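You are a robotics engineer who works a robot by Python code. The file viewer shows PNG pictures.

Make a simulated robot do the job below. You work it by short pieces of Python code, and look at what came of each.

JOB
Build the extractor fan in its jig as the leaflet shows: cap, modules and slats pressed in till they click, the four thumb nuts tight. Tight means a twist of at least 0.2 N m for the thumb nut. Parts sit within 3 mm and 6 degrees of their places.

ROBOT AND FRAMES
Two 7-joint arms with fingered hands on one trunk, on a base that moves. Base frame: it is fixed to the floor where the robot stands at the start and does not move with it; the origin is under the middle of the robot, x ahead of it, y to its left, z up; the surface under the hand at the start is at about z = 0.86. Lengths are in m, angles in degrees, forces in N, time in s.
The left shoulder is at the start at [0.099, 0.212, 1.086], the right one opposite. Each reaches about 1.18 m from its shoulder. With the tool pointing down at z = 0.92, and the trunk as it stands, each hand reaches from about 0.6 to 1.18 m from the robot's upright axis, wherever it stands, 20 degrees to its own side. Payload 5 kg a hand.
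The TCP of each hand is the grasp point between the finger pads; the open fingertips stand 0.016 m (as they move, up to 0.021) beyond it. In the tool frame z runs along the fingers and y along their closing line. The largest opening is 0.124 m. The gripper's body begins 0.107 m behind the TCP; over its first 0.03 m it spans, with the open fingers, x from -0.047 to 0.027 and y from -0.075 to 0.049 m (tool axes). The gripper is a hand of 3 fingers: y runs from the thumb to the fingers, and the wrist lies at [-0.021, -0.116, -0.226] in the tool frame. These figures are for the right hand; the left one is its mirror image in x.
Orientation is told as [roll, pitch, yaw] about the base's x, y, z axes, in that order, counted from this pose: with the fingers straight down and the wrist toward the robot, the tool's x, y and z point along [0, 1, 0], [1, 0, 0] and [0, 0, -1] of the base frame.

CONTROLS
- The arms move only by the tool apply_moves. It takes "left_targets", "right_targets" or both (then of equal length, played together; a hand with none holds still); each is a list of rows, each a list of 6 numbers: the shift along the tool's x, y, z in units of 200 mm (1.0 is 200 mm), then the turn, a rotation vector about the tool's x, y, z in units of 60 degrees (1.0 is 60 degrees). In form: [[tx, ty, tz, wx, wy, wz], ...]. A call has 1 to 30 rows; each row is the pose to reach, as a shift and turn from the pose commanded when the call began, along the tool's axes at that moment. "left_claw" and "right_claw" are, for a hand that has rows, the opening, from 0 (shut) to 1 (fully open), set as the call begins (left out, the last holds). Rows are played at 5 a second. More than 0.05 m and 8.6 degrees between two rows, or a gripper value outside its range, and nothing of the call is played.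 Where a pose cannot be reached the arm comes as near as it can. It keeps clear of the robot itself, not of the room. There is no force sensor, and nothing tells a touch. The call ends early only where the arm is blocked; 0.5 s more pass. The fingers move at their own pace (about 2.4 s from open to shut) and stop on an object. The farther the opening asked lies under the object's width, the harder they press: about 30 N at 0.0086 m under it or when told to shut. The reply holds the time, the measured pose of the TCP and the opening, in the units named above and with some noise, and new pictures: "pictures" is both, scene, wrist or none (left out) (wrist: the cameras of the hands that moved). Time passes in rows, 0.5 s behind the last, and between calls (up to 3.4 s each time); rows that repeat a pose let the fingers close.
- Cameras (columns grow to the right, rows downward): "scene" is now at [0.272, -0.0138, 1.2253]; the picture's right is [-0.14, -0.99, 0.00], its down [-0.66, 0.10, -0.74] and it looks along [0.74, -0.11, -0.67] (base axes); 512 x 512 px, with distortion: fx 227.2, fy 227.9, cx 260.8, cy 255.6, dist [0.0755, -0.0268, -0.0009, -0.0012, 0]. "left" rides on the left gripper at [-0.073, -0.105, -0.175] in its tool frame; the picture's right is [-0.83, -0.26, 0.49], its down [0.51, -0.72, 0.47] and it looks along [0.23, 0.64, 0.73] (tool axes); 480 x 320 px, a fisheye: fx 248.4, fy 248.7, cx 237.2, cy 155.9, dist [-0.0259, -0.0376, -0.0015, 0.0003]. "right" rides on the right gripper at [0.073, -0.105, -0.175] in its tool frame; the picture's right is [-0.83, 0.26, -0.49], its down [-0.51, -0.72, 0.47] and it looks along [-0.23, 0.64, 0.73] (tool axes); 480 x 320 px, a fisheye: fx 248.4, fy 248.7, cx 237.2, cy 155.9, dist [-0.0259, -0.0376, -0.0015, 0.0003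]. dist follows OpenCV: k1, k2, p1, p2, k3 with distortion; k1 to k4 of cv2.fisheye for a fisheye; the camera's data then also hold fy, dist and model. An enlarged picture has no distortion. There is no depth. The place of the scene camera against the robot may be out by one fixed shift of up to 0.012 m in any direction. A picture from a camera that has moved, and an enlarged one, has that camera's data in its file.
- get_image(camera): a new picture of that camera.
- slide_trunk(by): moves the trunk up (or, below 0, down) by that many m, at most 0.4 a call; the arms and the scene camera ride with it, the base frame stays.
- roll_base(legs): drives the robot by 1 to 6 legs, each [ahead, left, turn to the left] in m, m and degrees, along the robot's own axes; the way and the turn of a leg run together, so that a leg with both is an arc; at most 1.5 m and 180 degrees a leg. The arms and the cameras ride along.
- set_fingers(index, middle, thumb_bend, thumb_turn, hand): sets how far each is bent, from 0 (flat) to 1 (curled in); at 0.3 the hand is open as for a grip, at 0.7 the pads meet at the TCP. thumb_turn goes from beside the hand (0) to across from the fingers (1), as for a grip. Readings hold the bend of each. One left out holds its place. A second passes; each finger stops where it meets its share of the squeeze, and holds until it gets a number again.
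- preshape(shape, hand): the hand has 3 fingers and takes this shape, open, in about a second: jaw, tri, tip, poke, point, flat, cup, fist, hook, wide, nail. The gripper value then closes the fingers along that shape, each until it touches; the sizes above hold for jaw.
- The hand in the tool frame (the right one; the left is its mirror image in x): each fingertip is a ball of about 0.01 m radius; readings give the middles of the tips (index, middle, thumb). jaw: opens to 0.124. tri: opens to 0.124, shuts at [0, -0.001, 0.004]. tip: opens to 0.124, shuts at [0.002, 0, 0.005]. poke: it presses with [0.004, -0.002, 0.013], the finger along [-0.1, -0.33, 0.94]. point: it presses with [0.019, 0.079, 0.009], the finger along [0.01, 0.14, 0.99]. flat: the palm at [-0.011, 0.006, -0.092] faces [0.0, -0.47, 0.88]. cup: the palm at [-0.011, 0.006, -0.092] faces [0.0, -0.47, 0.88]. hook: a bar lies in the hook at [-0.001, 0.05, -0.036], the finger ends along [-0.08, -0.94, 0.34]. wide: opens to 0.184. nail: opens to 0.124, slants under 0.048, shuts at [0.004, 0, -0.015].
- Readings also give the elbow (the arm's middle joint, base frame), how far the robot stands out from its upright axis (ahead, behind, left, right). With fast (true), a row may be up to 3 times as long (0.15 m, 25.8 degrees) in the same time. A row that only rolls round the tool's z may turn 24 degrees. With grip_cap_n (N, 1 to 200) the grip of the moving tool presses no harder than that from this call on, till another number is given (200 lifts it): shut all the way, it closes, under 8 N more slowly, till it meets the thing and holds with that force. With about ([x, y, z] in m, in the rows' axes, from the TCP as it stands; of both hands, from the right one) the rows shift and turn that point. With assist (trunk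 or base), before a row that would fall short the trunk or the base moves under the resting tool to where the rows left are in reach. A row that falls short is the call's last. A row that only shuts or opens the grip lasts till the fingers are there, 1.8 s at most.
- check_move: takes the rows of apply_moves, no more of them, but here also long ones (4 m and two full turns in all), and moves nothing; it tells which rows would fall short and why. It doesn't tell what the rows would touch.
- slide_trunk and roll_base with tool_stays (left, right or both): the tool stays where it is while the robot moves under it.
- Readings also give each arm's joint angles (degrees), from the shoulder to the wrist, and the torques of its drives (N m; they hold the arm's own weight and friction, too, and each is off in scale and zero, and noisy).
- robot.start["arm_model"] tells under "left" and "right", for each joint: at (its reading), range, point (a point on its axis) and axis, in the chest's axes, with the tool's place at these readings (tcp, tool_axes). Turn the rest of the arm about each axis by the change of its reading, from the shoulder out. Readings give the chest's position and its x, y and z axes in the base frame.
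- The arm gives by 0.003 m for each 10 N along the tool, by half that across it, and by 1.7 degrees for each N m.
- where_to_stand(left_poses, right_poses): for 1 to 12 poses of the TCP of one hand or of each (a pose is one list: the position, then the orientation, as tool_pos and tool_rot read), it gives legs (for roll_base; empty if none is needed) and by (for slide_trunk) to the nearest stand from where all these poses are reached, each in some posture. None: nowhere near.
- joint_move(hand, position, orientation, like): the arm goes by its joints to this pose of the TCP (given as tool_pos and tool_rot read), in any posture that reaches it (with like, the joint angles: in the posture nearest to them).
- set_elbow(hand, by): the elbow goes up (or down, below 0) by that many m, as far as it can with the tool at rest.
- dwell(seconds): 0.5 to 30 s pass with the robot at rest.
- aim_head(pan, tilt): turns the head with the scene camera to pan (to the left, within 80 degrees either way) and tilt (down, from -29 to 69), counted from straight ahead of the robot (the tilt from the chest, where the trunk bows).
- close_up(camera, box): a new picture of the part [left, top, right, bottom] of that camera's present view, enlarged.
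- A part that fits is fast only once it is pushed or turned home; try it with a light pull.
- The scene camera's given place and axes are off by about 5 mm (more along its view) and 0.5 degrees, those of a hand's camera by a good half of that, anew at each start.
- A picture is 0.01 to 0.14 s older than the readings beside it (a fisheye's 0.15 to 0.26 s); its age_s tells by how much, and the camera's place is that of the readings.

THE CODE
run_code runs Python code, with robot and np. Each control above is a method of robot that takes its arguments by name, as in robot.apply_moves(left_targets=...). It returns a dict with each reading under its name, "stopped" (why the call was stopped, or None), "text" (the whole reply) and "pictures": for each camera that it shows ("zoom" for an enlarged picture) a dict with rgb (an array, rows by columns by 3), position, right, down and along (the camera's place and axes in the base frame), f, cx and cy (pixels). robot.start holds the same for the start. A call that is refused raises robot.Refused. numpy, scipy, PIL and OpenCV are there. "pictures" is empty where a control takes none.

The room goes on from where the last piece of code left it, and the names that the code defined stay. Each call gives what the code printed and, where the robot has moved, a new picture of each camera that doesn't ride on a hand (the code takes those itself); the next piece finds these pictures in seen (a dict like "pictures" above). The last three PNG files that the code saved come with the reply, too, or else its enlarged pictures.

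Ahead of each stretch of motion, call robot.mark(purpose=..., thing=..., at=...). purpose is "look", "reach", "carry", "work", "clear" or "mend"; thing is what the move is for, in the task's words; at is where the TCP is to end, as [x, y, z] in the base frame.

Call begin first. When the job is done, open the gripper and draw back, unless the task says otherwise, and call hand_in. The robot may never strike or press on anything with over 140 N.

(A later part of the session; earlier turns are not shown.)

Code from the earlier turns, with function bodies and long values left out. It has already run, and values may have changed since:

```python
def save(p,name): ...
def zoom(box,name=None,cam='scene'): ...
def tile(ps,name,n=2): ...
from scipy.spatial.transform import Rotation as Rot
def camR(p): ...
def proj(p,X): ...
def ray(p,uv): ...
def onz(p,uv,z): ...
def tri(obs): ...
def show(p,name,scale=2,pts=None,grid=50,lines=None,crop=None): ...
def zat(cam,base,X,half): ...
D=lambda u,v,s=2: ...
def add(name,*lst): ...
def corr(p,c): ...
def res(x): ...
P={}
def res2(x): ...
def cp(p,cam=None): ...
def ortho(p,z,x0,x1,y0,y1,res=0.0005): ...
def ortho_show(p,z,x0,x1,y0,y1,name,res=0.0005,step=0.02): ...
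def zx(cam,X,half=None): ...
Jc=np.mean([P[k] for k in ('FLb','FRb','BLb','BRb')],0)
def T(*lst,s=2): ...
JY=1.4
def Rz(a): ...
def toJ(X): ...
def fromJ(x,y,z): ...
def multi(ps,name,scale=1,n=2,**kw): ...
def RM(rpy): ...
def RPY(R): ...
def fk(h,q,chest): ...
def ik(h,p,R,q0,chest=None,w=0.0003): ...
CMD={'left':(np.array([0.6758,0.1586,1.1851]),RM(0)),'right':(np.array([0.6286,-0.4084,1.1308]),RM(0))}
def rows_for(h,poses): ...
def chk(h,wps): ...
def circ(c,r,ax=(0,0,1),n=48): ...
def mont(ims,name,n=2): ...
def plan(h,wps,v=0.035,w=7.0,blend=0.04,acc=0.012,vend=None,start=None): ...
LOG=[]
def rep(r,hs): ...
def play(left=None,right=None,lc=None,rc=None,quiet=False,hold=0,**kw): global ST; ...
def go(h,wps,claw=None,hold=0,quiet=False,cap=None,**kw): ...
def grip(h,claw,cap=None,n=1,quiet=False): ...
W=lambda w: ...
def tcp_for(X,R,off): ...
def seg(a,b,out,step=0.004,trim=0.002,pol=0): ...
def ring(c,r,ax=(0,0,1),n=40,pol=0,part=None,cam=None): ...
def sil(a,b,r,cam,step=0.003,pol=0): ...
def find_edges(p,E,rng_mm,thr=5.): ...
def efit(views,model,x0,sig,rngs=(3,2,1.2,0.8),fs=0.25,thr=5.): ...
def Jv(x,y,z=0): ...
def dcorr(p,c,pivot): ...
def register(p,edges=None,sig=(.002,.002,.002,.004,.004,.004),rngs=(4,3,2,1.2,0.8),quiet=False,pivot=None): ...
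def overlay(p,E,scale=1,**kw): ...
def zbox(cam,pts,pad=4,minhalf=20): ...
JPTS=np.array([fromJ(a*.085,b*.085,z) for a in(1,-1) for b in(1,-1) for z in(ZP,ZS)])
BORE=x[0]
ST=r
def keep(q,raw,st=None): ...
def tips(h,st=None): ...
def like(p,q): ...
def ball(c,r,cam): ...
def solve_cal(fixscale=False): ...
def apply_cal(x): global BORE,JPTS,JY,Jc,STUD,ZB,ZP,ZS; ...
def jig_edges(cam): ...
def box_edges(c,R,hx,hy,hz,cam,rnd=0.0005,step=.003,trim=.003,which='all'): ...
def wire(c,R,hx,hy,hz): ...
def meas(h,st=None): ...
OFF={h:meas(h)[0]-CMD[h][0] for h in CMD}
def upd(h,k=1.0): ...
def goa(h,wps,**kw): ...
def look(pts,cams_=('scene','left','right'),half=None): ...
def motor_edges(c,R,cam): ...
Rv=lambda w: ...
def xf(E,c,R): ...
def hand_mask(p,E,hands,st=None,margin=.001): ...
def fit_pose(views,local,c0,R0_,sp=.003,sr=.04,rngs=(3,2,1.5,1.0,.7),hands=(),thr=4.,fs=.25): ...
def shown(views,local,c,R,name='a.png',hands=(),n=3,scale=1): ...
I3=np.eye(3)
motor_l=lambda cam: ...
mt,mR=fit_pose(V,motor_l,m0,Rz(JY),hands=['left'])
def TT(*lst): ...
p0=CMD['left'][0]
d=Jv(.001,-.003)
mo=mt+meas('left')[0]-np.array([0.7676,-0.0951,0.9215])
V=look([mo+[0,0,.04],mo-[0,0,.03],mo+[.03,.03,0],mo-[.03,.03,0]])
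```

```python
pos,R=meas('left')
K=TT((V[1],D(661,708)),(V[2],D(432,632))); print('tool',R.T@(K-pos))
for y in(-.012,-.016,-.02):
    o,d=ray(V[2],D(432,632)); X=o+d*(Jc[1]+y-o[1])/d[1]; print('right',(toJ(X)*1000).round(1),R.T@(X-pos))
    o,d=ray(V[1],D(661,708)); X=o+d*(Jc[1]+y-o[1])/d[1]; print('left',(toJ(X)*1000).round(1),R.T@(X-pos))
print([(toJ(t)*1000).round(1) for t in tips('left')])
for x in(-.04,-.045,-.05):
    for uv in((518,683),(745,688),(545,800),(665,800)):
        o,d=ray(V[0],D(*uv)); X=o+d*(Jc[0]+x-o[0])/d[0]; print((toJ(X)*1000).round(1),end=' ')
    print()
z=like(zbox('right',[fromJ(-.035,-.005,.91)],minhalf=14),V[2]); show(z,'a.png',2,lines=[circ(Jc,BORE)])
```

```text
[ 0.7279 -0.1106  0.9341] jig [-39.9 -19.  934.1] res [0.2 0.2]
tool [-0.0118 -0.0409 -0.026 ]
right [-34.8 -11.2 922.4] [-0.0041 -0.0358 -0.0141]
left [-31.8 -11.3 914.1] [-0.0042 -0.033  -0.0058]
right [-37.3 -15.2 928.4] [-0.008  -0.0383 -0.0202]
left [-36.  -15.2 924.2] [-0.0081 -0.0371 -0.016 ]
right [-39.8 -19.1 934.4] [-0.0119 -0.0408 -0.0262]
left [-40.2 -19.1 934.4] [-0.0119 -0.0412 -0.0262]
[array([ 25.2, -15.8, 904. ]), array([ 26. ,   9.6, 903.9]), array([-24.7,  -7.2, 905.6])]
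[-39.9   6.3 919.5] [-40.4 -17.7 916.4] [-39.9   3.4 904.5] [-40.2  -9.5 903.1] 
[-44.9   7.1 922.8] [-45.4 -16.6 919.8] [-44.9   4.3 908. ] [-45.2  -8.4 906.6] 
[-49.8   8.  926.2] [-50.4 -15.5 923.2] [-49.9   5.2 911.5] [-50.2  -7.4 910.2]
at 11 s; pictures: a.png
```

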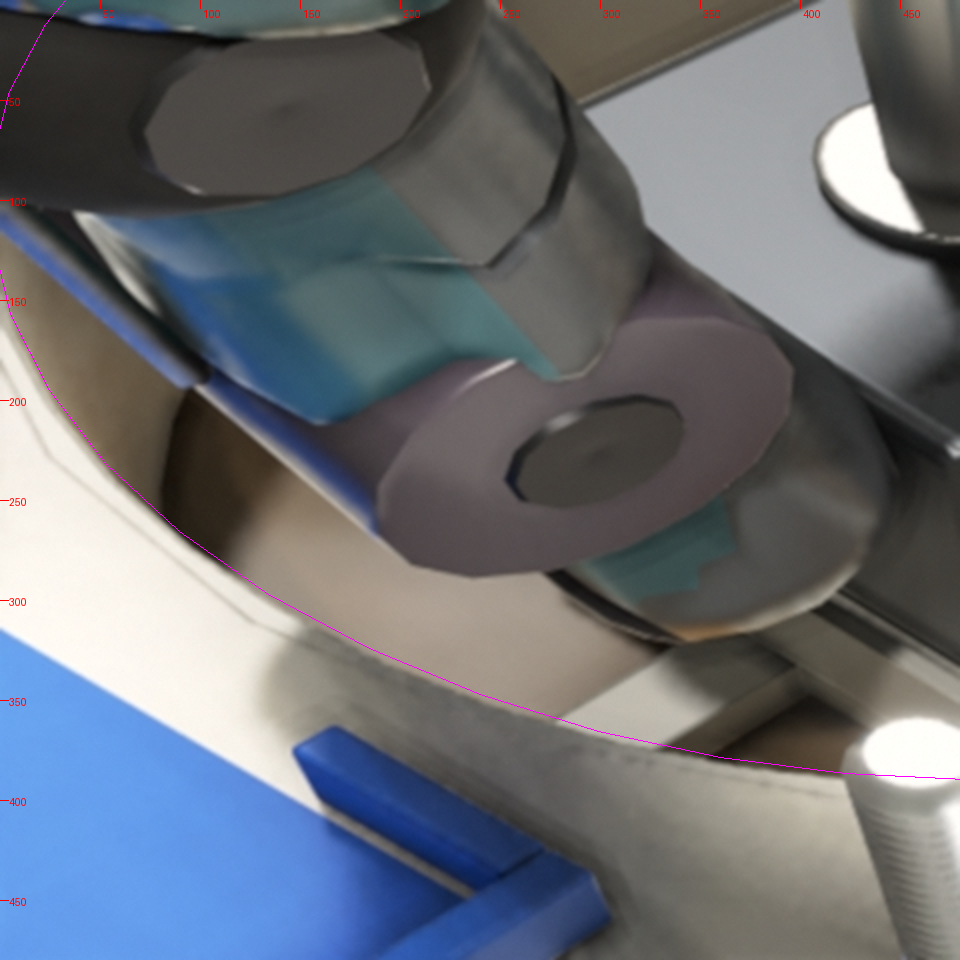

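```python
def jac(h,st):
    q=np.array(st[h+'_joint angles'],float); ch=(np.array(st['chest position']),st['chest axes']); a,b,_=fk(h,q,ch); J=[]
    for i in range(7):
        q2=q.copy();q2[i]+=.01; a2,b2,_=fk(h,q2,ch); J.append(np.r_[a2-a,Rot.from_matrix(b2@b.T).as_rotvec()]/np.radians(.01))
    return np.array(J).T
TQN=np.array([.5,.4,.3,.35,.08,.08,.05])
def force(h,st0,st1=None,pr=True):
    st1=st1 or ST; J=jac(h,st1); dt=np.array(st1[h+'_joint torques'])-np.array(st0[h+'_joint torques'])
    A=-J[:3].T/TQN[:,None]; F=np.linalg.lstsq(A,dt/TQN,rcond=None)[0]
    if pr: print('force on hand',F.round(1),'resid',(dt+J[:3].T@F).round(2))
    return F
force('left',LOG[-2][1]); print(jac('left',ST)[2])
```

```text
force on hand [1.4 2.1 4.7] resid [ 0.24  0.45 -0.23  0.48  0.   -0.03  0.15]
[ 0.67   -0.0442  0.515   0.0739 -0.1117  0.0431  0.013 ]
at 11 s; pictures: none, as the robot has not moved
```

```python
robot.mark(purpose='clear',thing='motor',at=list(meas('left')[0]))
p0=CMD['left'][0]
play(left=[(p0+[0,.001,.002],CMD['left'][1])]*2,lc=W(0.041))
V=look([mo+[0,0,.04],mo-[0,0,.03],mo+[.03,.03,0],mo-[.03,.03,0]])
mont([show(p,None,1,lines=wire(fromJ(0,0,.877+.01425),Rz(JY),.0175,.0175,.01425),pts=[fromJ(0,0,.877+.066)]) for p in V],'a.png',n=3)
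```

```text
left pos [ 0.7685 -0.0973  0.9085] rot [0.0, -0.6, 1.7] err mm [-1.1 -1.   0.9] deg [ 0.  -0.6  0.1] w 0.0332 tips [[-0.008, 0.0274, 0.0048], [0.0157, 0.0246, 0.0041], [0.0, -0.03, 0.0038]]
   q [117.9, 19.9, -74.9, 103.7, 47.6, -97.2, 76.8] tq [39.15, 3.03, 13.52, 2.01, -1.09, 0.1, 0.69]
t 11.7 stopped None chest [0.0818, -0.0, 1.1]
reg scene [-0.6  0.6  1. ] [-0.05  0.05  0.01] [(220, 270, 0.08)] [0.25 0.05 0.17]
reg left [-1.2  2.3 -3.5] [-0.12 -0.13  0.1 ] [(163, 270, 0.07)] [0.1  0.06 0.17]
reg right [ 1.6  0.9 -0.4] [ 0.11  0.08 -0.07] [(93, 270, 0.2)] [0.16 0.19 0.33]
at 12 s; pictures: scene, a.png
```

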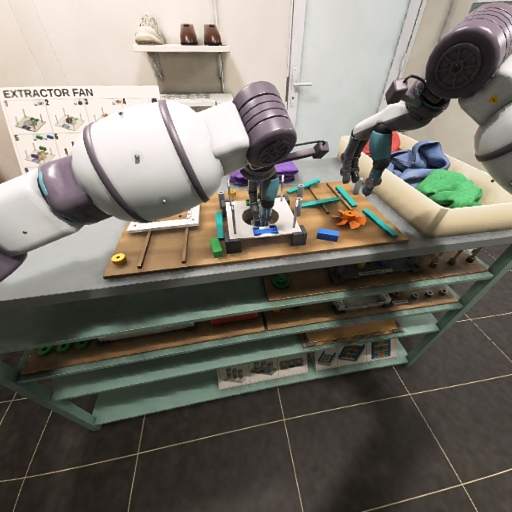

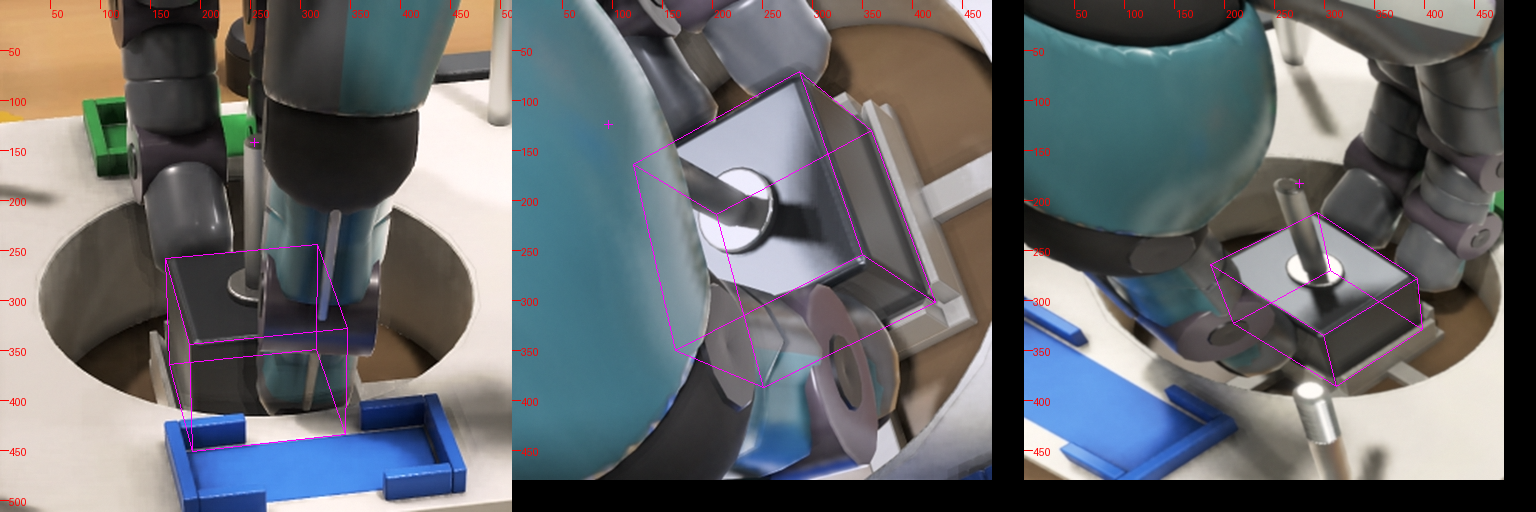

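```python
def cyl_l(r,h,hole=None,top=True,bottom=True,z0=0.,side=None):
    def f(cam):
        E=[sil([0,0,z0-(side[0] if side else h)+.001],[0,0,z0-(side[1] if side else 0)-.001],r,cam,step=.0015)]
        if top: E.append(ring([0,0,z0],r,n=40,cam=cam))
        if bottom: E.append(ring([0,0,z0-h],r,n=40,cam=cam,part='near'))
        if hole: E.append(ring([0,0,z0],hole,n=20,cam=cam))
        return np.vstack(E)
    return f
imp_l=cyl_l(.0152,.025,hole=None,bottom=False,side=(.011,0))
Vi=[cp(zbox('scene',[P['imp']],minhalf=16)),cp(zbox('right',[P['imp']],minhalf=25))]
Vi[0]=like(Vi[0],V[0])
c,R=fit_pose(Vi,imp_l,P['imp'],I3,sr=.001,hands=['right'])
shown(Vi,imp_l,c,R); P['imp']=c; rep(ST,['right'])
```

```text
fit [ 0.753  -0.3304  0.8982] shift mm [ 0.6 -0.9  0.2] xyz deg [0. 0. 0.] [(21, 50), (44, 45)] sd [0.17 0.14 0.22] [0.1 0.1 0.1]
right pos [ 0.7491 -0.3257  0.9843] rot [-0.2, 0.1, 6.0] err mm [ 0.8 -1.8 -0.7] deg [-0.2  0.1  0. ] w 0.0461 tips [[0.0128, 0.033, 0.0054], [-0.0116, 0.0329, 0.0053], [0.0001, -0.0334, 0.0039]]
   q [96.8, 57.8, -36.0, 112.7, -117.3, 92.1, -146.6] tq [29.17, 11.84, 14.51, 2.35, -0.39, -0.97, 0.32]
t 11.7 stopped None chest [0.0818, -0.0, 1.1]
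at 12 s; pictures: a.png
```

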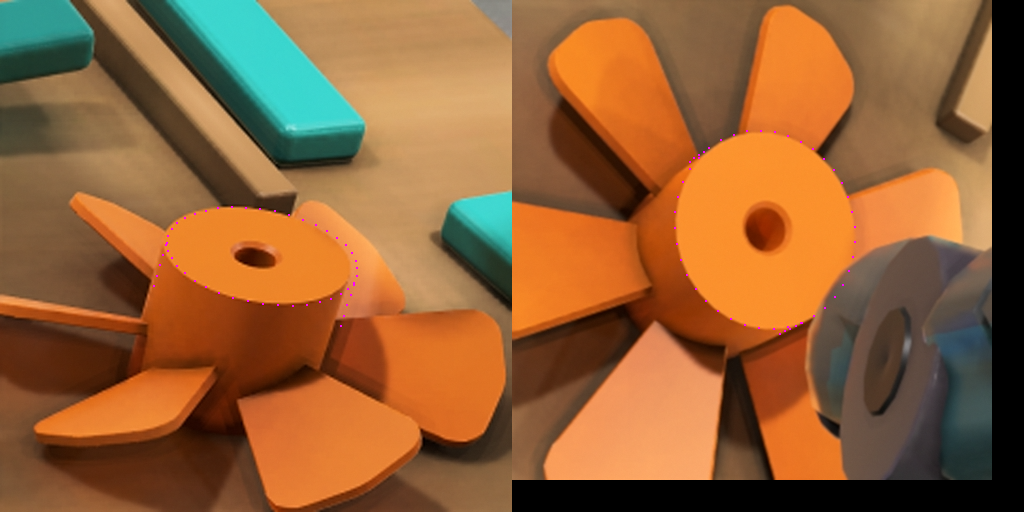

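```python
OFF['right']=np.array([0.0005,-0.001,-0.0005])
gi=tcp_for([.7528,-.3300,.899],-2,[0.0003,0.0008,0]); p0=CMD['left'][0]
robot.mark(purpose='reach',thing='impeller',at=list(gi))
Lp=plan('left',[(p0+[0,0,.02],JY,.008),([p0[0],p0[1],1.045],JY),([.78,.16,1.04],-30)],blend=.045)
Rp=plan('right',[(gi-OFF['right']+[0,0,.025],-2),(gi-OFF['right'],-2,.006)],v=.015)
print(len(Lp),len(Rp))
play(left=Lp,right=Rp,lc=W(.046))
print(meas('right')[0]-gi)
Vi=[cp(zbox('scene',[P['imp']],minhalf=22)),cp(zbox('right',[P['imp']],minhalf=55))]
mont([show(p,None,1,lines=[circ(P['imp'],.0152)]+[ball(t,.01,p['position']) for t in tips('right')]) for p in Vi],'a.png')
```

```text
15 9
left pos [0.7799 0.1591 1.0392] rot [-0.2, -0.1, -30.2] err mm [-0.1 -0.9 -0.8] deg [-0.2  0.  -0.2] w 0.046 tips [[-0.0085, 0.0326, 0.0053], [0.0156, 0.0334, 0.0051], [0.0001, -0.0341, 0.0041]]
   q [118.6, 47.4, -57.4, 105.0, 76.3, -83.6, 23.6] tq [36.02, 5.06, 13.68, 1.23, -0.23, 1.02, 0.65]
right pos [ 0.7512 -0.3276  0.9005] rot [0.1, -0.1, -2.1] err mm [-0.3  1.7  1. ] deg [ 0.1 -0.1 -0.1] w 0.0466 tips [[0.0118, 0.0316, 0.0052], [-0.0116, 0.0329, 0.0053], [0.0, -0.0334, 0.0028]]
   q [89.4, 59.3, -38.5, 115.4, -125.7, 87.5, -137.1] tq [25.37, 14.26, 12.31, 2.9, -0.32, 0.07, 0.22]
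t 15.3 stopped None chest [0.0825, 0.0004, 1.0978]
[-0.0008  0.0027  0.0015]
at 15 s; pictures: scene, a.png
```

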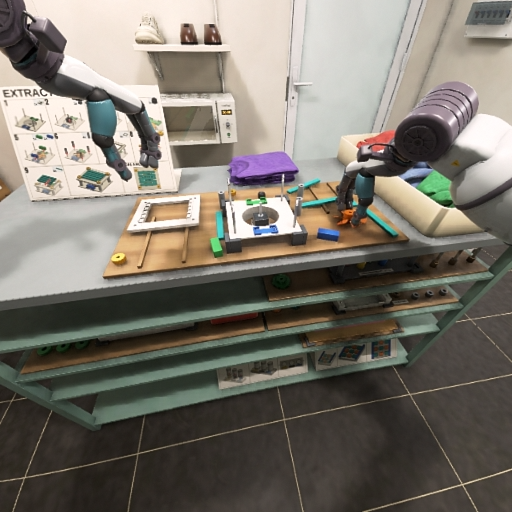

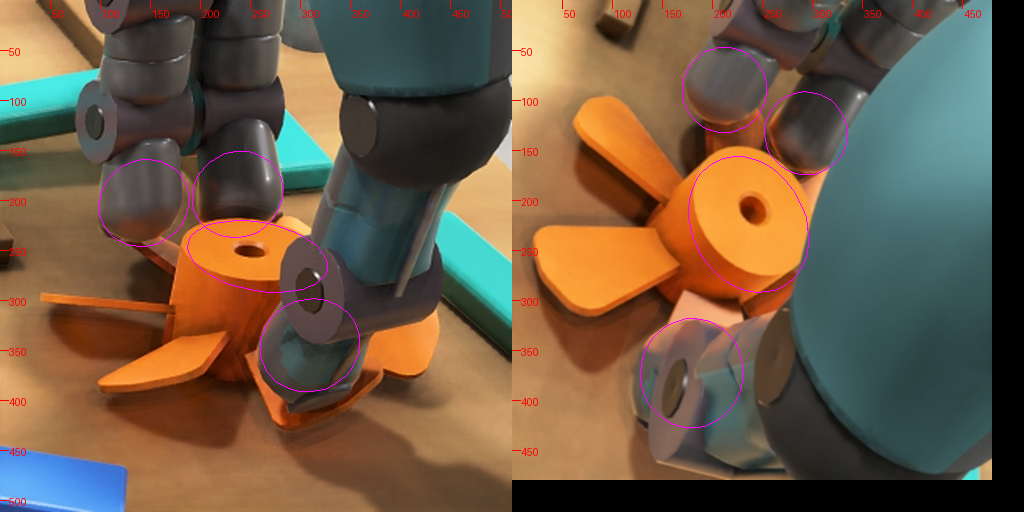

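```python
tl=tips('left')
a=cp(zbox('scene',[tl[2]],minhalf=14)); b=cp(zbox('scene',[tl[0],tl[1]],minhalf=16)); c=cp(zbox('scene',[tips('right')[2]],minhalf=14)); d=cp(zbox('left',[tips('right')[2]],minhalf=14))
mont([show(p,None,1,lines=[ball(t,.01,p['position']) for t in list(tl)+list(tips('right'))]+[circ(P['imp'],.0152)],pts=tl) for p in (a,b,c,d)],'a.png')
```

```text
at 15 s; pictures: a.png
```

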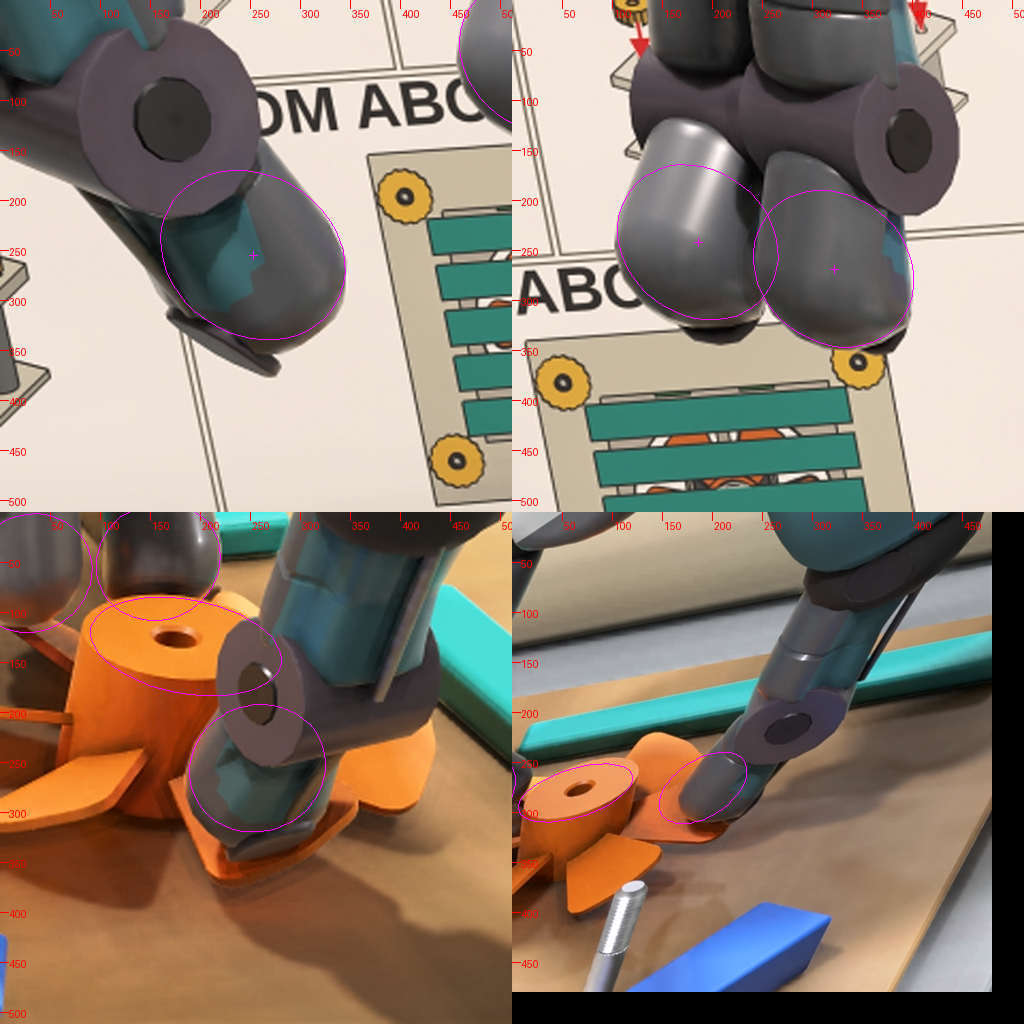

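```python
robot.mark(purpose='mend',thing='impeller',at=[.7528,-.33,.93])
p0=CMD['right'][0]
go('right',[(p0+[0,0,.012],-2),(p0+[0,0,.03],-27)],quiet=True)
r=robot.preshape(shape='tip',hand='right'); ST=r; rep(r,['right']); print(r['right_bend'])
Vi=[cp(zbox('scene',[P['imp']],minhalf=24)),cp(zbox('right',[P['imp']],minhalf=50))]
c,R=fit_pose(Vi,imp_l,P['imp'],I3,sr=.001,hands=['right'])
mont([show(p,None,1,lines=[circ(c,.0152)]+[[c+[0,0,-.012]+Rz(a)@[.015,0,0],c+[0,0,-.012]+Rz(a)@[.045,0,0]] for a in(-27,153)]) for p in Vi],'a.png')
```

```text
right pos [ 0.749  -0.3287  0.9298] rot [0.1, -0.3, -27.0] err mm [-2.5  0.6  0.3] deg [-0.  -0.3  0. ] w 0.1234 tips [[0.0008, 0.0708, 0.002], [-0.0128, -0.0049, -0.0515], [0.0, -0.0707, 0.0029]]
   q [97.5, 55.7, -44.6, 116.2, -133.6, 104.2, -113.4] tq [29.77, 10.3, 14.39, 2.75, -0.88, -0.48, 0.25]
t 18.1 stopped None chest [0.083, 0.0011, 1.0967]
[0.3, 0.91, 0.3, 0.97]
fit [ 0.7543 -0.3314  0.8971] shift mm [ 1.2 -1.  -1.1] xyz deg [-0. -0. -0.] [(18, 21), (49, 50)] sd [0.13 0.15 0.23] [0.1 0.1 0.1]
at 18 s; pictures: scene, a.png
```

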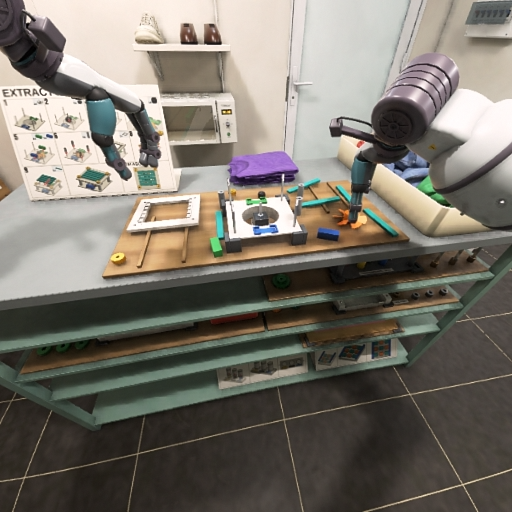

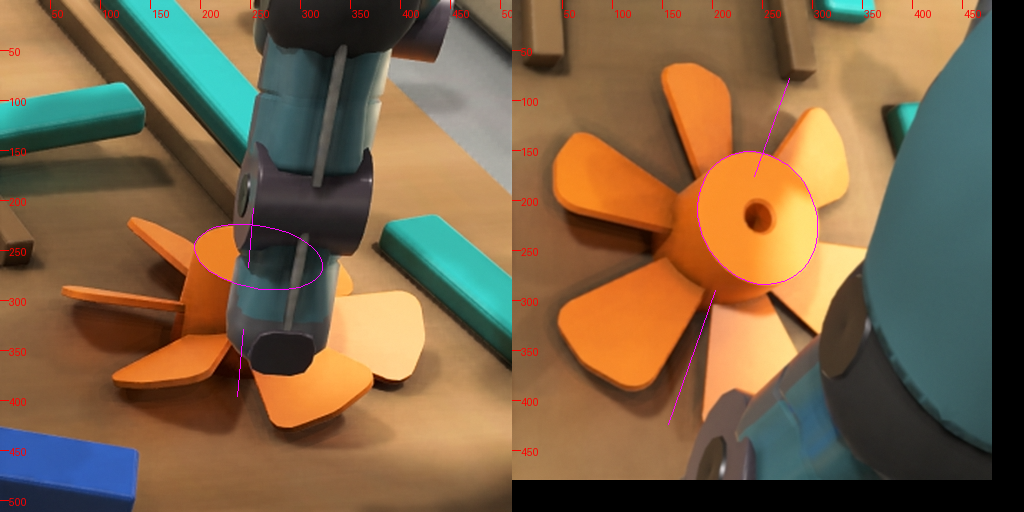

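```python
gi=tcp_for([.7535,-.3307,.8975],-24.5,[0.001,0,0]); OFF['right']=np.array([-.0012,.001,.0005])
robot.mark(purpose='reach',thing='impeller',at=list(gi))
goa('right',[(gi+[0,0,.018],-24.5),(gi,-24.5)],v=.004,claw=W(.042))
print(meas('right')[0]-gi)
Vi=[cp(zbox('scene',[P['imp']],minhalf=22)),cp(zbox('right',[P['imp']],minhalf=55))]
c,R=fit_pose(Vi,imp_l,P['imp'],I3,sr=.001,hands=['right']); print('in tool',meas('right')[1].T@(c-meas('right')[0]))
mont([show(p,None,1,lines=[circ(c,.0152)]+[ball(t,.01,p['position']) for t in tips('right')]) for p in Vi],'a.png')
```

```text
right pos [ 0.7543 -0.3325  0.8984] rot [0.0, -0.3, -24.5] err mm [0.  0.1 1.4] deg [-0.1 -0.3 -0. ] w 0.0419 tips [[0.0007, 0.0306, 0.0048], [-0.0125, -0.0038, -0.0559], [0.0002, -0.0318, 0.0041]]
   q [94.7, 57.0, -45.4, 116.0, -134.5, 99.4, -115.0] tq [26.82, 11.19, 12.87, 3.0, -0.5, -0.36, 0.3]
t 20.2 stopped None chest [0.0825, 0.0012, 1.0968]
[ 0.0012 -0.0009  0.0009]
fit [ 0.7558 -0.3314  0.8978] shift mm [ 2.8 -0.9 -0.4] xyz deg [ 0.  0. -0.] [(10, 18), (37, 50)] sd [0.21 0.28 0.33] [0.1 0.1 0.1]
in tool [0.0017 0.0009 0.0006]
at 20 s; pictures: scene, a.png
```

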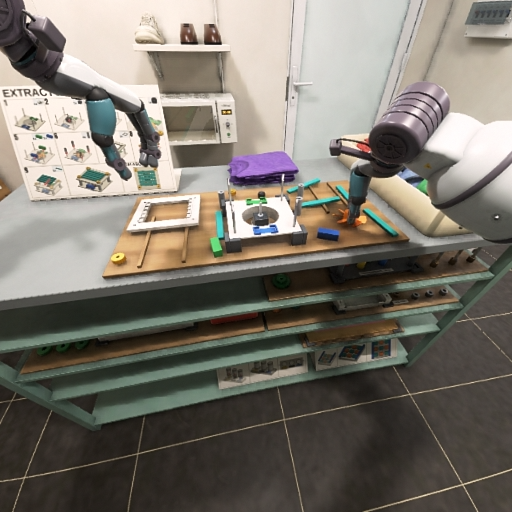

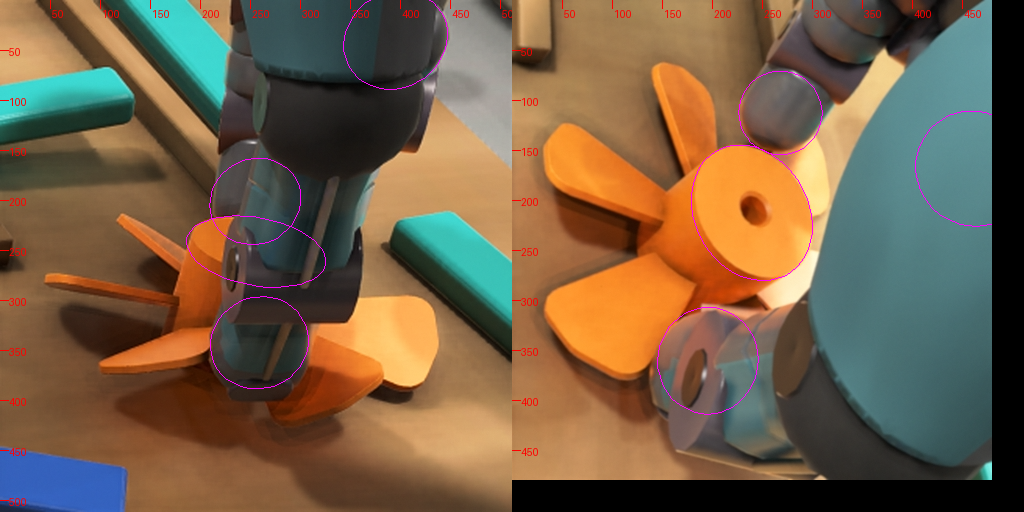

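```python
p0,R0_=CMD['right']
play(right=[(p0+R0_@[.001,.0008,.001],R0_)]*4,rc=W(.018),grip_cap_n=15)
Vi=[cp(zbox('scene',[P['imp']],minhalf=22)),cp(zbox('right',[P['imp']],minhalf=55))]
c,R=fit_pose(Vi,imp_l,c,I3,sr=.02,hands=['right']); ioff=meas('right')[1].T@(c-meas('right')[0]); print('in tool',ioff)
mont([show(p,None,1,lines=[circ(c,.0152,R[:,2])]+[ball(t,.01,p['position']) for t in tips('right')]) for p in Vi],'a.png')
```

```text
right pos [ 0.7552 -0.3324  0.8971] rot [0.0, -0.1, -24.5] err mm [-0.2 -0.4  1.1] deg [-0.  -0.1 -0. ] w 0.0273 tips [[0.0024, 0.0215, 0.004], [-0.0131, -0.0053, -0.0642], [-0.0004, -0.022, 0.0033]]
   q [94.6, 56.8, -45.5, 115.8, -134.6, 99.2, -115.1] tq [30.04, 12.02, 15.18, 3.95, -0.85, -0.37, 0.28]
t 21.5 stopped None chest [0.083, 0.0011, 1.0967]
fit [ 0.7555 -0.3314  0.8982] shift mm [-0.3  0.   0.4] xyz deg [ 0.1  0.  -0. ] [(10, 18), (25, 34)] sd [0.27 0.29 0.37] [0.8 0.9 1.1]
in tool [ 0.0011 -0.0001 -0.0011]
at 21 s; pictures: scene, a.png
```

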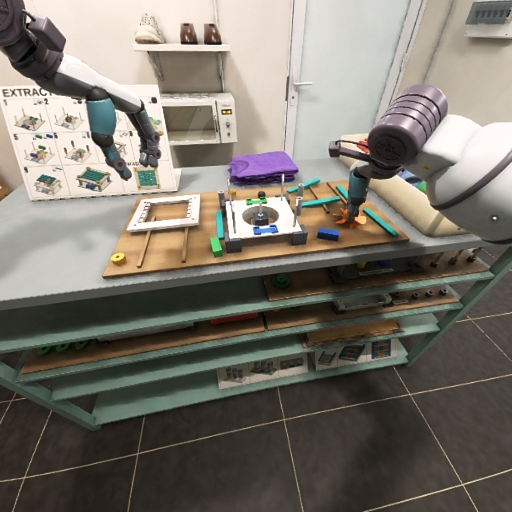

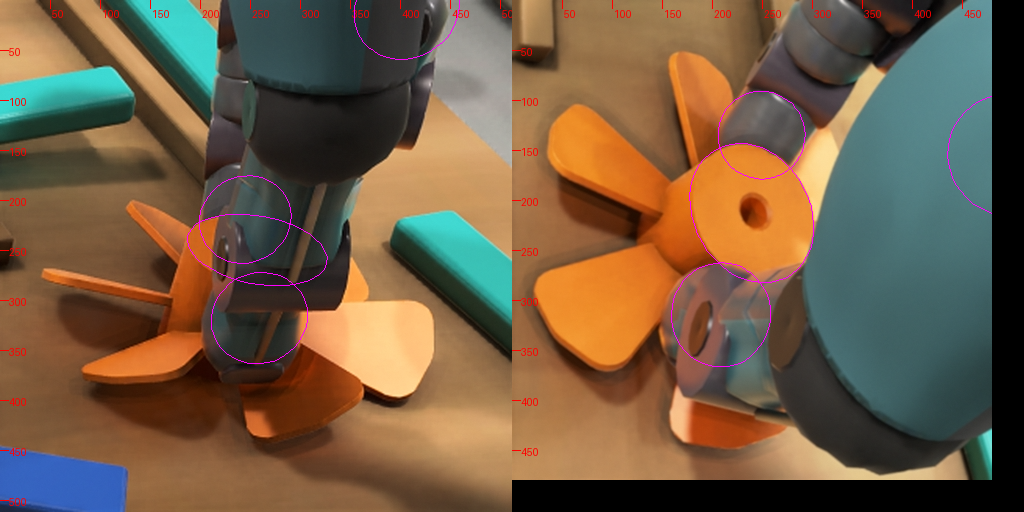

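```python
OFF['right']=np.array([0,0,.0005]); YI=-58
h1=tcp_for([*Jc[:2],.943+.005+.025],YI,ioff); p0=CMD['right'][0]
robot.mark(purpose='carry',thing='impeller',at=list(h1-[0,0,.04]))
wp=[([p0[0],p0[1],1.02],-28),([h1[0],h1[1],1.04],YI),(h1,YI,.015)]
print(chk('right',[(w[0],w[1]) for w in wp]))
goa('right',wp,blend=.05,hold=1)
c0=meas('right')[0]+meas('right')[1]@ioff
V=look([c0+[0,0,.01],c0-[0,0,.06],c0+[.035,.035,-.02],c0-[.035,.035,.02]])
imp_l2=cyl_l(.0152,.025,hole=.0033,bottom=True,side=(.024,0))
c,R=fit_pose(V,imp_l2,c0,I3,sr=.03,hands=['right']); print('bottom',toJ(c-R[:,2]*.025)*1000)
mont([show(p,None,1,lines=[circ(c,.0152,R[:,2]),circ(c-R[:,2]*.025,.0152,R[:,2]),circ(fromJ(0,0,.943),.003),circ(fromJ(0,0,.907),.003)]) for p in V],'a.png',n=3)
```

```text
every row is in reach
right fingertips at the last pose, as now bent (base frame): [[0.779, -0.11, 0.968], [0.752, -0.095, 1.036], [0.754, -0.073, 0.969]]
right pos [ 0.7672 -0.0913  0.9707] rot [0.1, -0.1, -58.0] err mm [ 0.7  0.1 -0.7] deg [-0.  -0.1  0. ] w 0.0267 tips [[0.0025, 0.0222, 0.0049], [-0.0123, -0.0037, -0.071], [-0.0004, -0.022, 0.0033]]
   q [148.2, 28.3, -104.0, 102.3, -101.2, 106.0, -53.9] tq [37.71, -1.26, 15.51, -5.21, -1.0, 0.79, 0.24]
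t 25.1 stopped None chest [0.0846, 0.0002, 1.0947]
reg scene [-0.6  0.5  0.8] [-0.07  0.    0.11] [(228, 270, 0.09)] [0.26 0.05 0.18]
reg left [-0.1  1.4  0.7] [0.05 0.14 0.2 ] [(190, 270, 0.14)] [0.1  0.19 0.28]
reg right [-1.9 -0.   1.6] [ 0.07 -0.12  0.09] [(155, 270, 0.19)] [0.07 0.1  0.28]
fit [ 0.7661 -0.0901  0.9737] shift mm [-2.   0.5  1.9] xyz deg [-0.4  0.1 -0. ] [(54, 78), (8, 27), (18, 72)] sd [0.13 0.12 0.14] [0.7 0.6 1.7]
bottom [ -1.2757   0.4646 948.7375]
at 25 s; pictures: scene, a.png
```

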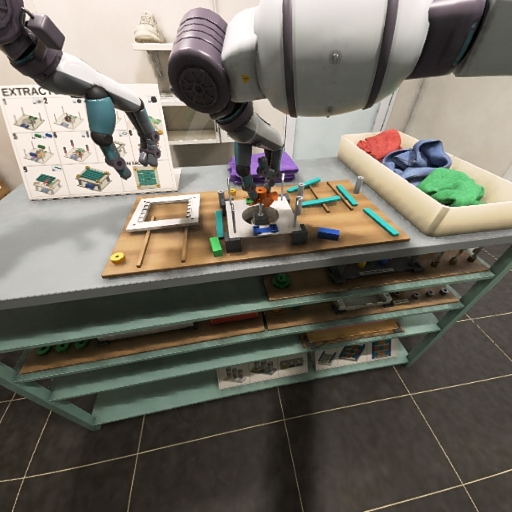

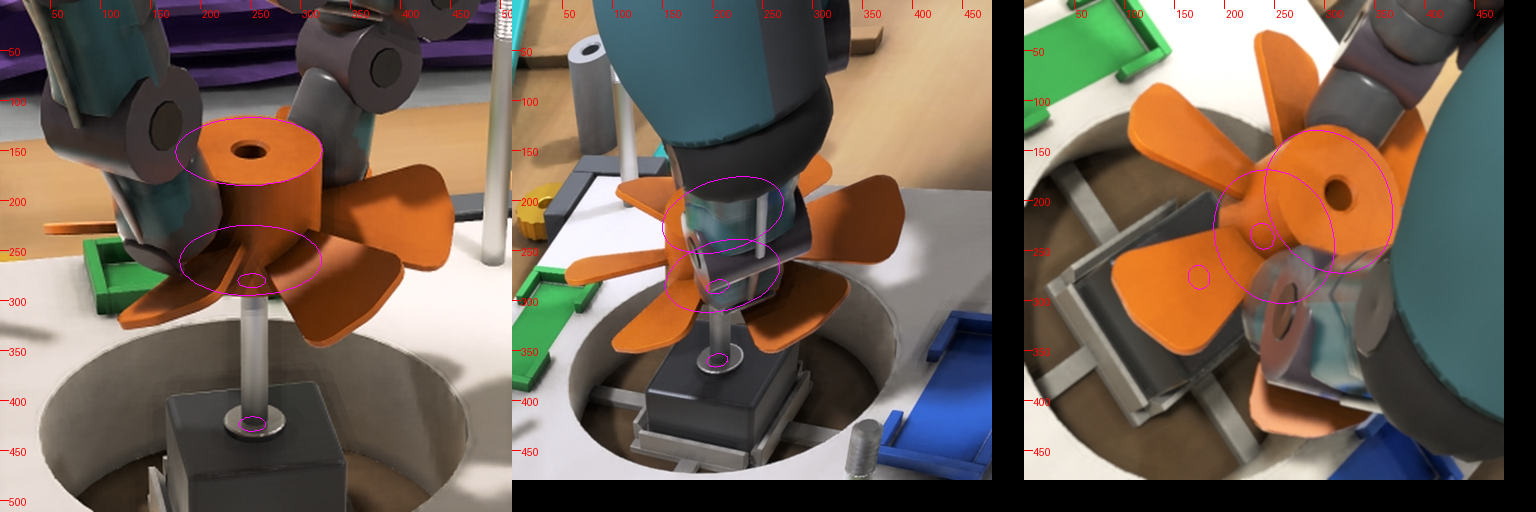

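```python
ht=TT((V[0],(249,150.5)),(V[2],(314,194)))
sb=TT((V[0],(254,420)),(V[1],(720-512,358)))
c,R=fit_pose(V,imp_l2,ht,I3,sp=.001,sr=.03,hands=['right'],rngs=(1.5,1,.7)); print('bottom',toJ(c-R[:,2]*.025)*1000)
shaft_l=lambda cam:np.vstack([sil([0,0,.003],[0,0,.026],.003,cam,step=.001),ring([0,0,0],.0068,n=24,cam=cam,part='near')])
s_,Rs=fit_pose(V[:2],shaft_l,sb,I3,sp=.001,sr=.005,rngs=(1.5,1,.7)); print(toJ(s_)*1000)
mont([show(p,None,1,lines=[circ(c,.0152,R[:,2]),circ(c,.0033,R[:,2]),circ(c-R[:,2]*.025,.0152,R[:,2]),circ(s_,.003),circ(s_+[0,0,.02],.003)]) for p in V],'a.png',n=3)
```

```text
[ 0.766  -0.0908  0.9745] jig [ -1.3  -0.  974.5] res [0.9 0.9]
[ 0.7666 -0.0909  0.9084] jig [ -0.7  -0.1 908.4] res [0.1 0.1]
fit [ 0.766  -0.0901  0.9739] shift mm [-0.   0.7 -0.6] xyz deg [-0.2 -0.3 -0. ] [(62, 78), (9, 27), (18, 72)] sd [0.13 0.13 0.14] [0.7 0.5 1.7]
bottom [ -1.1861   0.568  948.8645]
fit [ 0.7668 -0.091   0.9082] shift mm [ 0.2 -0.1 -0.2] xyz deg [0. 0. 0.] [(56, 57), (49, 57)] sd [0.1  0.09 0.17] [0.2 0.3 0.3]
[ -0.5066  -0.2902 908.2409]
at 25 s; pictures: a.png
```

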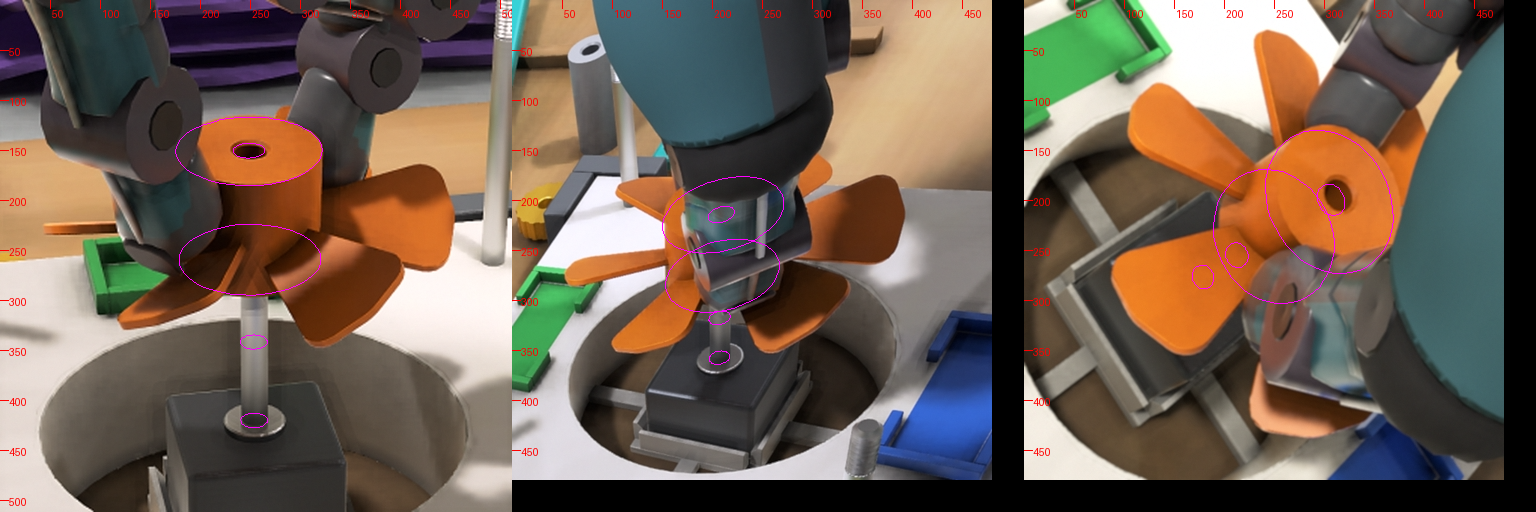

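```python
p0,R0_=CMD['right']; d=Jv(.0007,-.0009); st0=ST
go('right',[(p0+d+[0,0,-.003],R0_),(p0+d+[0,0,-.012],R0_)],v=.003,blend=.001,hold=1)
force('right',st0)
c0=c+meas('right')[0]-meas('right',st0)[0]
V=look([c0+[0,0,.01],c0-[0,0,.05],c0+[.035,.035,-.02],c0-[.035,.035,.02]],('scene','right'))
c,R=fit_pose(V,imp_l2,c0,I3,sr=.03,hands=['right']); print('bottom',toJ(c-R[:,2]*.025)*1000)
mont([show(p,None,1,lines=[circ(c,.0152,R[:,2]),circ(c,.0033,R[:,2]),circ(c-R[:,2]*.025,.0152,R[:,2])]) for p in V],'a.png',n=3)
```

```text
right pos [ 0.7685 -0.0931  0.96  ] rot [0.1, -0.1, -58.0] err mm [ 1.3 -0.8  0.6] deg [-0.  -0.1  0. ] w 0.0266 tips [[0.0025, 0.0222, 0.0049], [-0.0123, -0.0037, -0.071], [-0.0004, -0.022, 0.0033]]
   q [147.0, 28.4, -104.8, 102.8, -102.1, 105.1, -53.2] tq [37.97, -1.82, 15.06, -4.74, -0.97, 0.75, 0.38]
t 26.3 stopped None chest [0.0829, 0.0006, 1.1005]
force on hand [-0.2 -0.2  0.4] resid [ 0.5  -0.44 -0.36  0.44  0.01  0.04  0.14]
reg scene [-0.7  0.6  0.8] [-0.08  0.02  0.1 ] [(213, 270, 0.09)] [0.26 0.05 0.18]
reg right [-1.6 -1.4 -0. ] [ 0.09 -0.05  0.18] [(150, 270, 0.2)] [0.07 0.1  0.26]
fit [ 0.7665 -0.092   0.9614] shift mm [-0.8 -0.1 -1.8] xyz deg [ 1.3 -2.1 -0. ] [(43, 79), (22, 71)] sd [0.11 0.12 0.12] [0.6 0.4 1.7]
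bottom [  0.0835  -0.6782 936.4007]
at 26 s; pictures: scene, a.png
```

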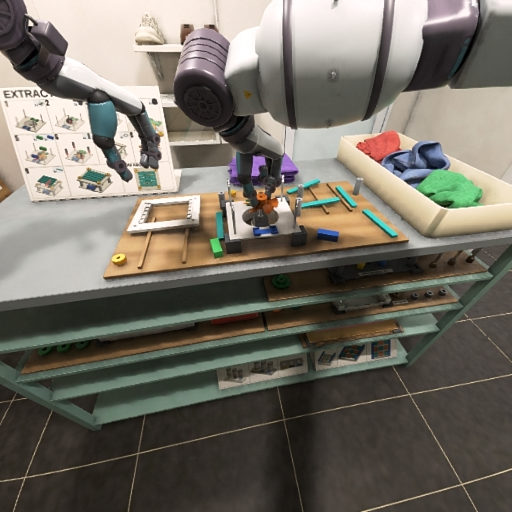

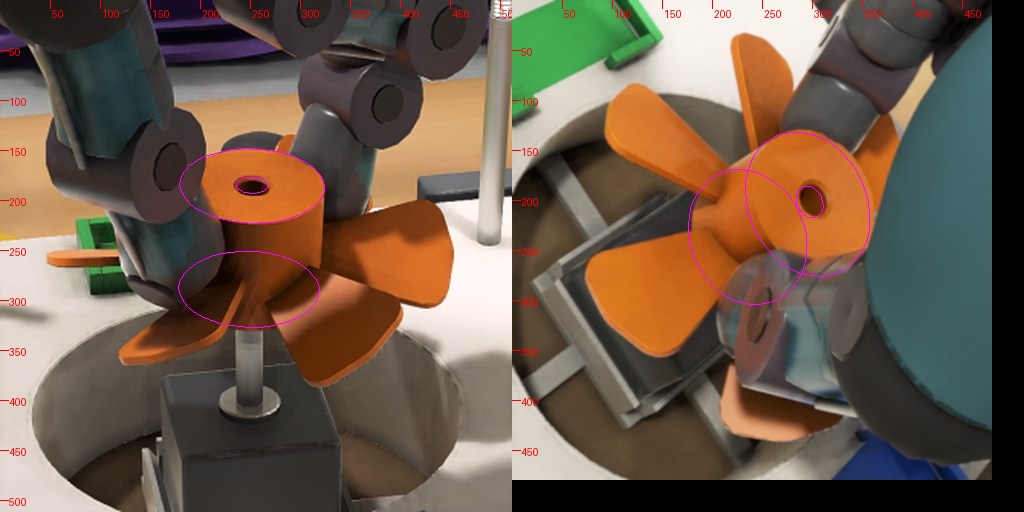

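```python
p0,R0_=CMD['right']; d=Jv(-.0002,.0007)
go('right',[(p0+d+[0,0,-.008],R0_),(p0+d+[0,0,-.0275],R0_)],v=.006,blend=.001)
force('right',st0)
c0=fromJ(0,0,.9335)
V=look([c0+[0,0,.015],c0-[0,0,.04],c0+[.035,.035,-.02],c0-[.035,.035,.02]],('scene','right'))
c,R=fit_pose(V,imp_l2,c0,I3,sr=.03,hands=['right']); print('bottom',toJ(c-R[:,2]*.025)*1000)
mont([show(p,None,1,lines=[circ(c,.0152,R[:,2]),circ(c,.0033,R[:,2]),circ(c-R[:,2]*.025,.0152,R[:,2])]) for p in V],'a.png',n=3)
```

```text
right pos [ 0.7667 -0.092   0.932 ] rot [0.0, -0.1, -57.8] err mm [-0.3 -0.4  0.1] deg [-0.1 -0.1  0.2] w 0.0266 tips [[0.0025, 0.0222, 0.0049], [-0.0123, -0.0037, -0.071], [-0.0004, -0.022, 0.0033]]
   q [145.2, 28.4, -105.6, 103.5, -103.6, 104.1, -51.7] tq [35.37, -1.51, 13.71, -3.71, -0.39, 0.69, 0.22]
t 27.6 stopped None chest [0.083, 0.0005, 1.1005]
force on hand [1.1 0.  3.7] resid [ 0.3  -0.   -0.2   0.65 -0.02  0.01  0.08]
reg scene [-0.6  0.6  1. ] [-0.07  0.04  0.1 ] [(206, 270, 0.1)] [0.27 0.05 0.19]
reg right [-1.  -1.7  0.6] [ 0.16 -0.06  0.09] [(134, 270, 0.17)] [0.07 0.1  0.24]
fit [ 0.7664 -0.0912  0.9343] shift mm [-0.9 -0.5  0.8] xyz deg [ 0.4 -1.3 -0. ] [(46, 77), (18, 74)] sd [0.13 0.13 0.14] [0.7 0.5 1.7]
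bottom [ -0.3731  -0.3232 909.2877]
at 28 s; pictures: scene, a.png
```

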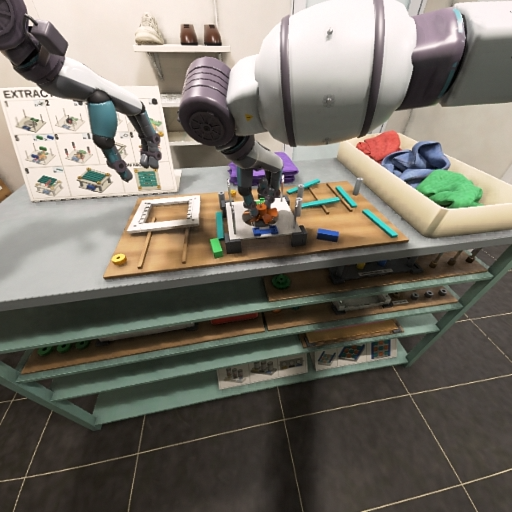

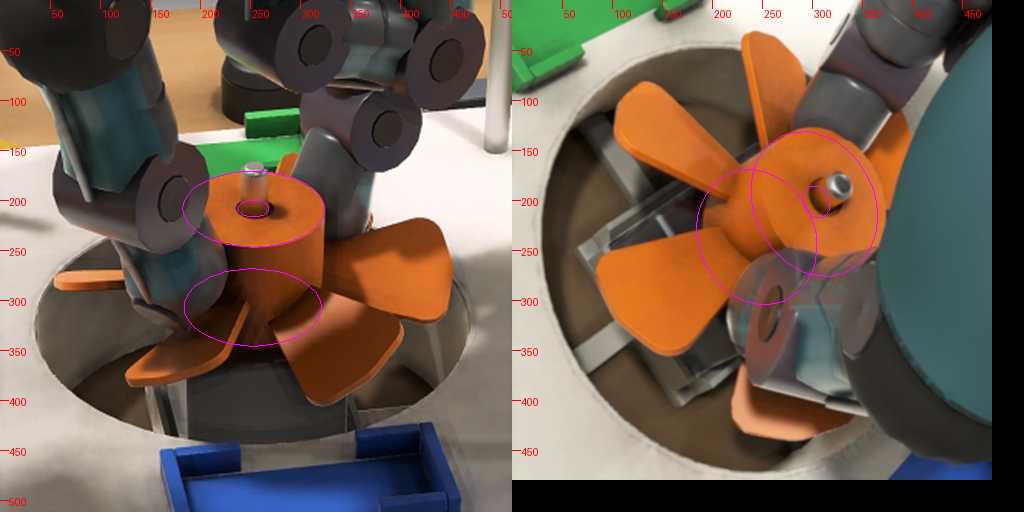

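```python
X=TT((V[0],(254,166)),(V[1],(328,186)))
j=zbox('right',JPTS); q=register(j)
print(q['position'],V[1]['position'],j['f'],j['cx'],j['cy'],V[1]['f'],V[1]['cx'],V[1]['cy'])
mont([overlay(q,jig_edges(q['position']),2),],'a.png')
mont([overlay(V[1],jig_edges(q['position']),2),],'b.png')
```

```text
[ 0.7666 -0.0912  0.9442] jig [ -0.8  -0.5 944.2] res [0.2 0.2]
reg right [-1.  -1.7  0.6] [ 0.15 -0.06  0.09] [(135, 270, 0.17)] [0.07 0.1  0.24]
[0.7728 0.034  1.1078] [0.7728 0.034  1.1078] 297.9 258.2 173.8 1017.4 306.4 -11.1
at 28 s; pictures: a.png, b.png
```

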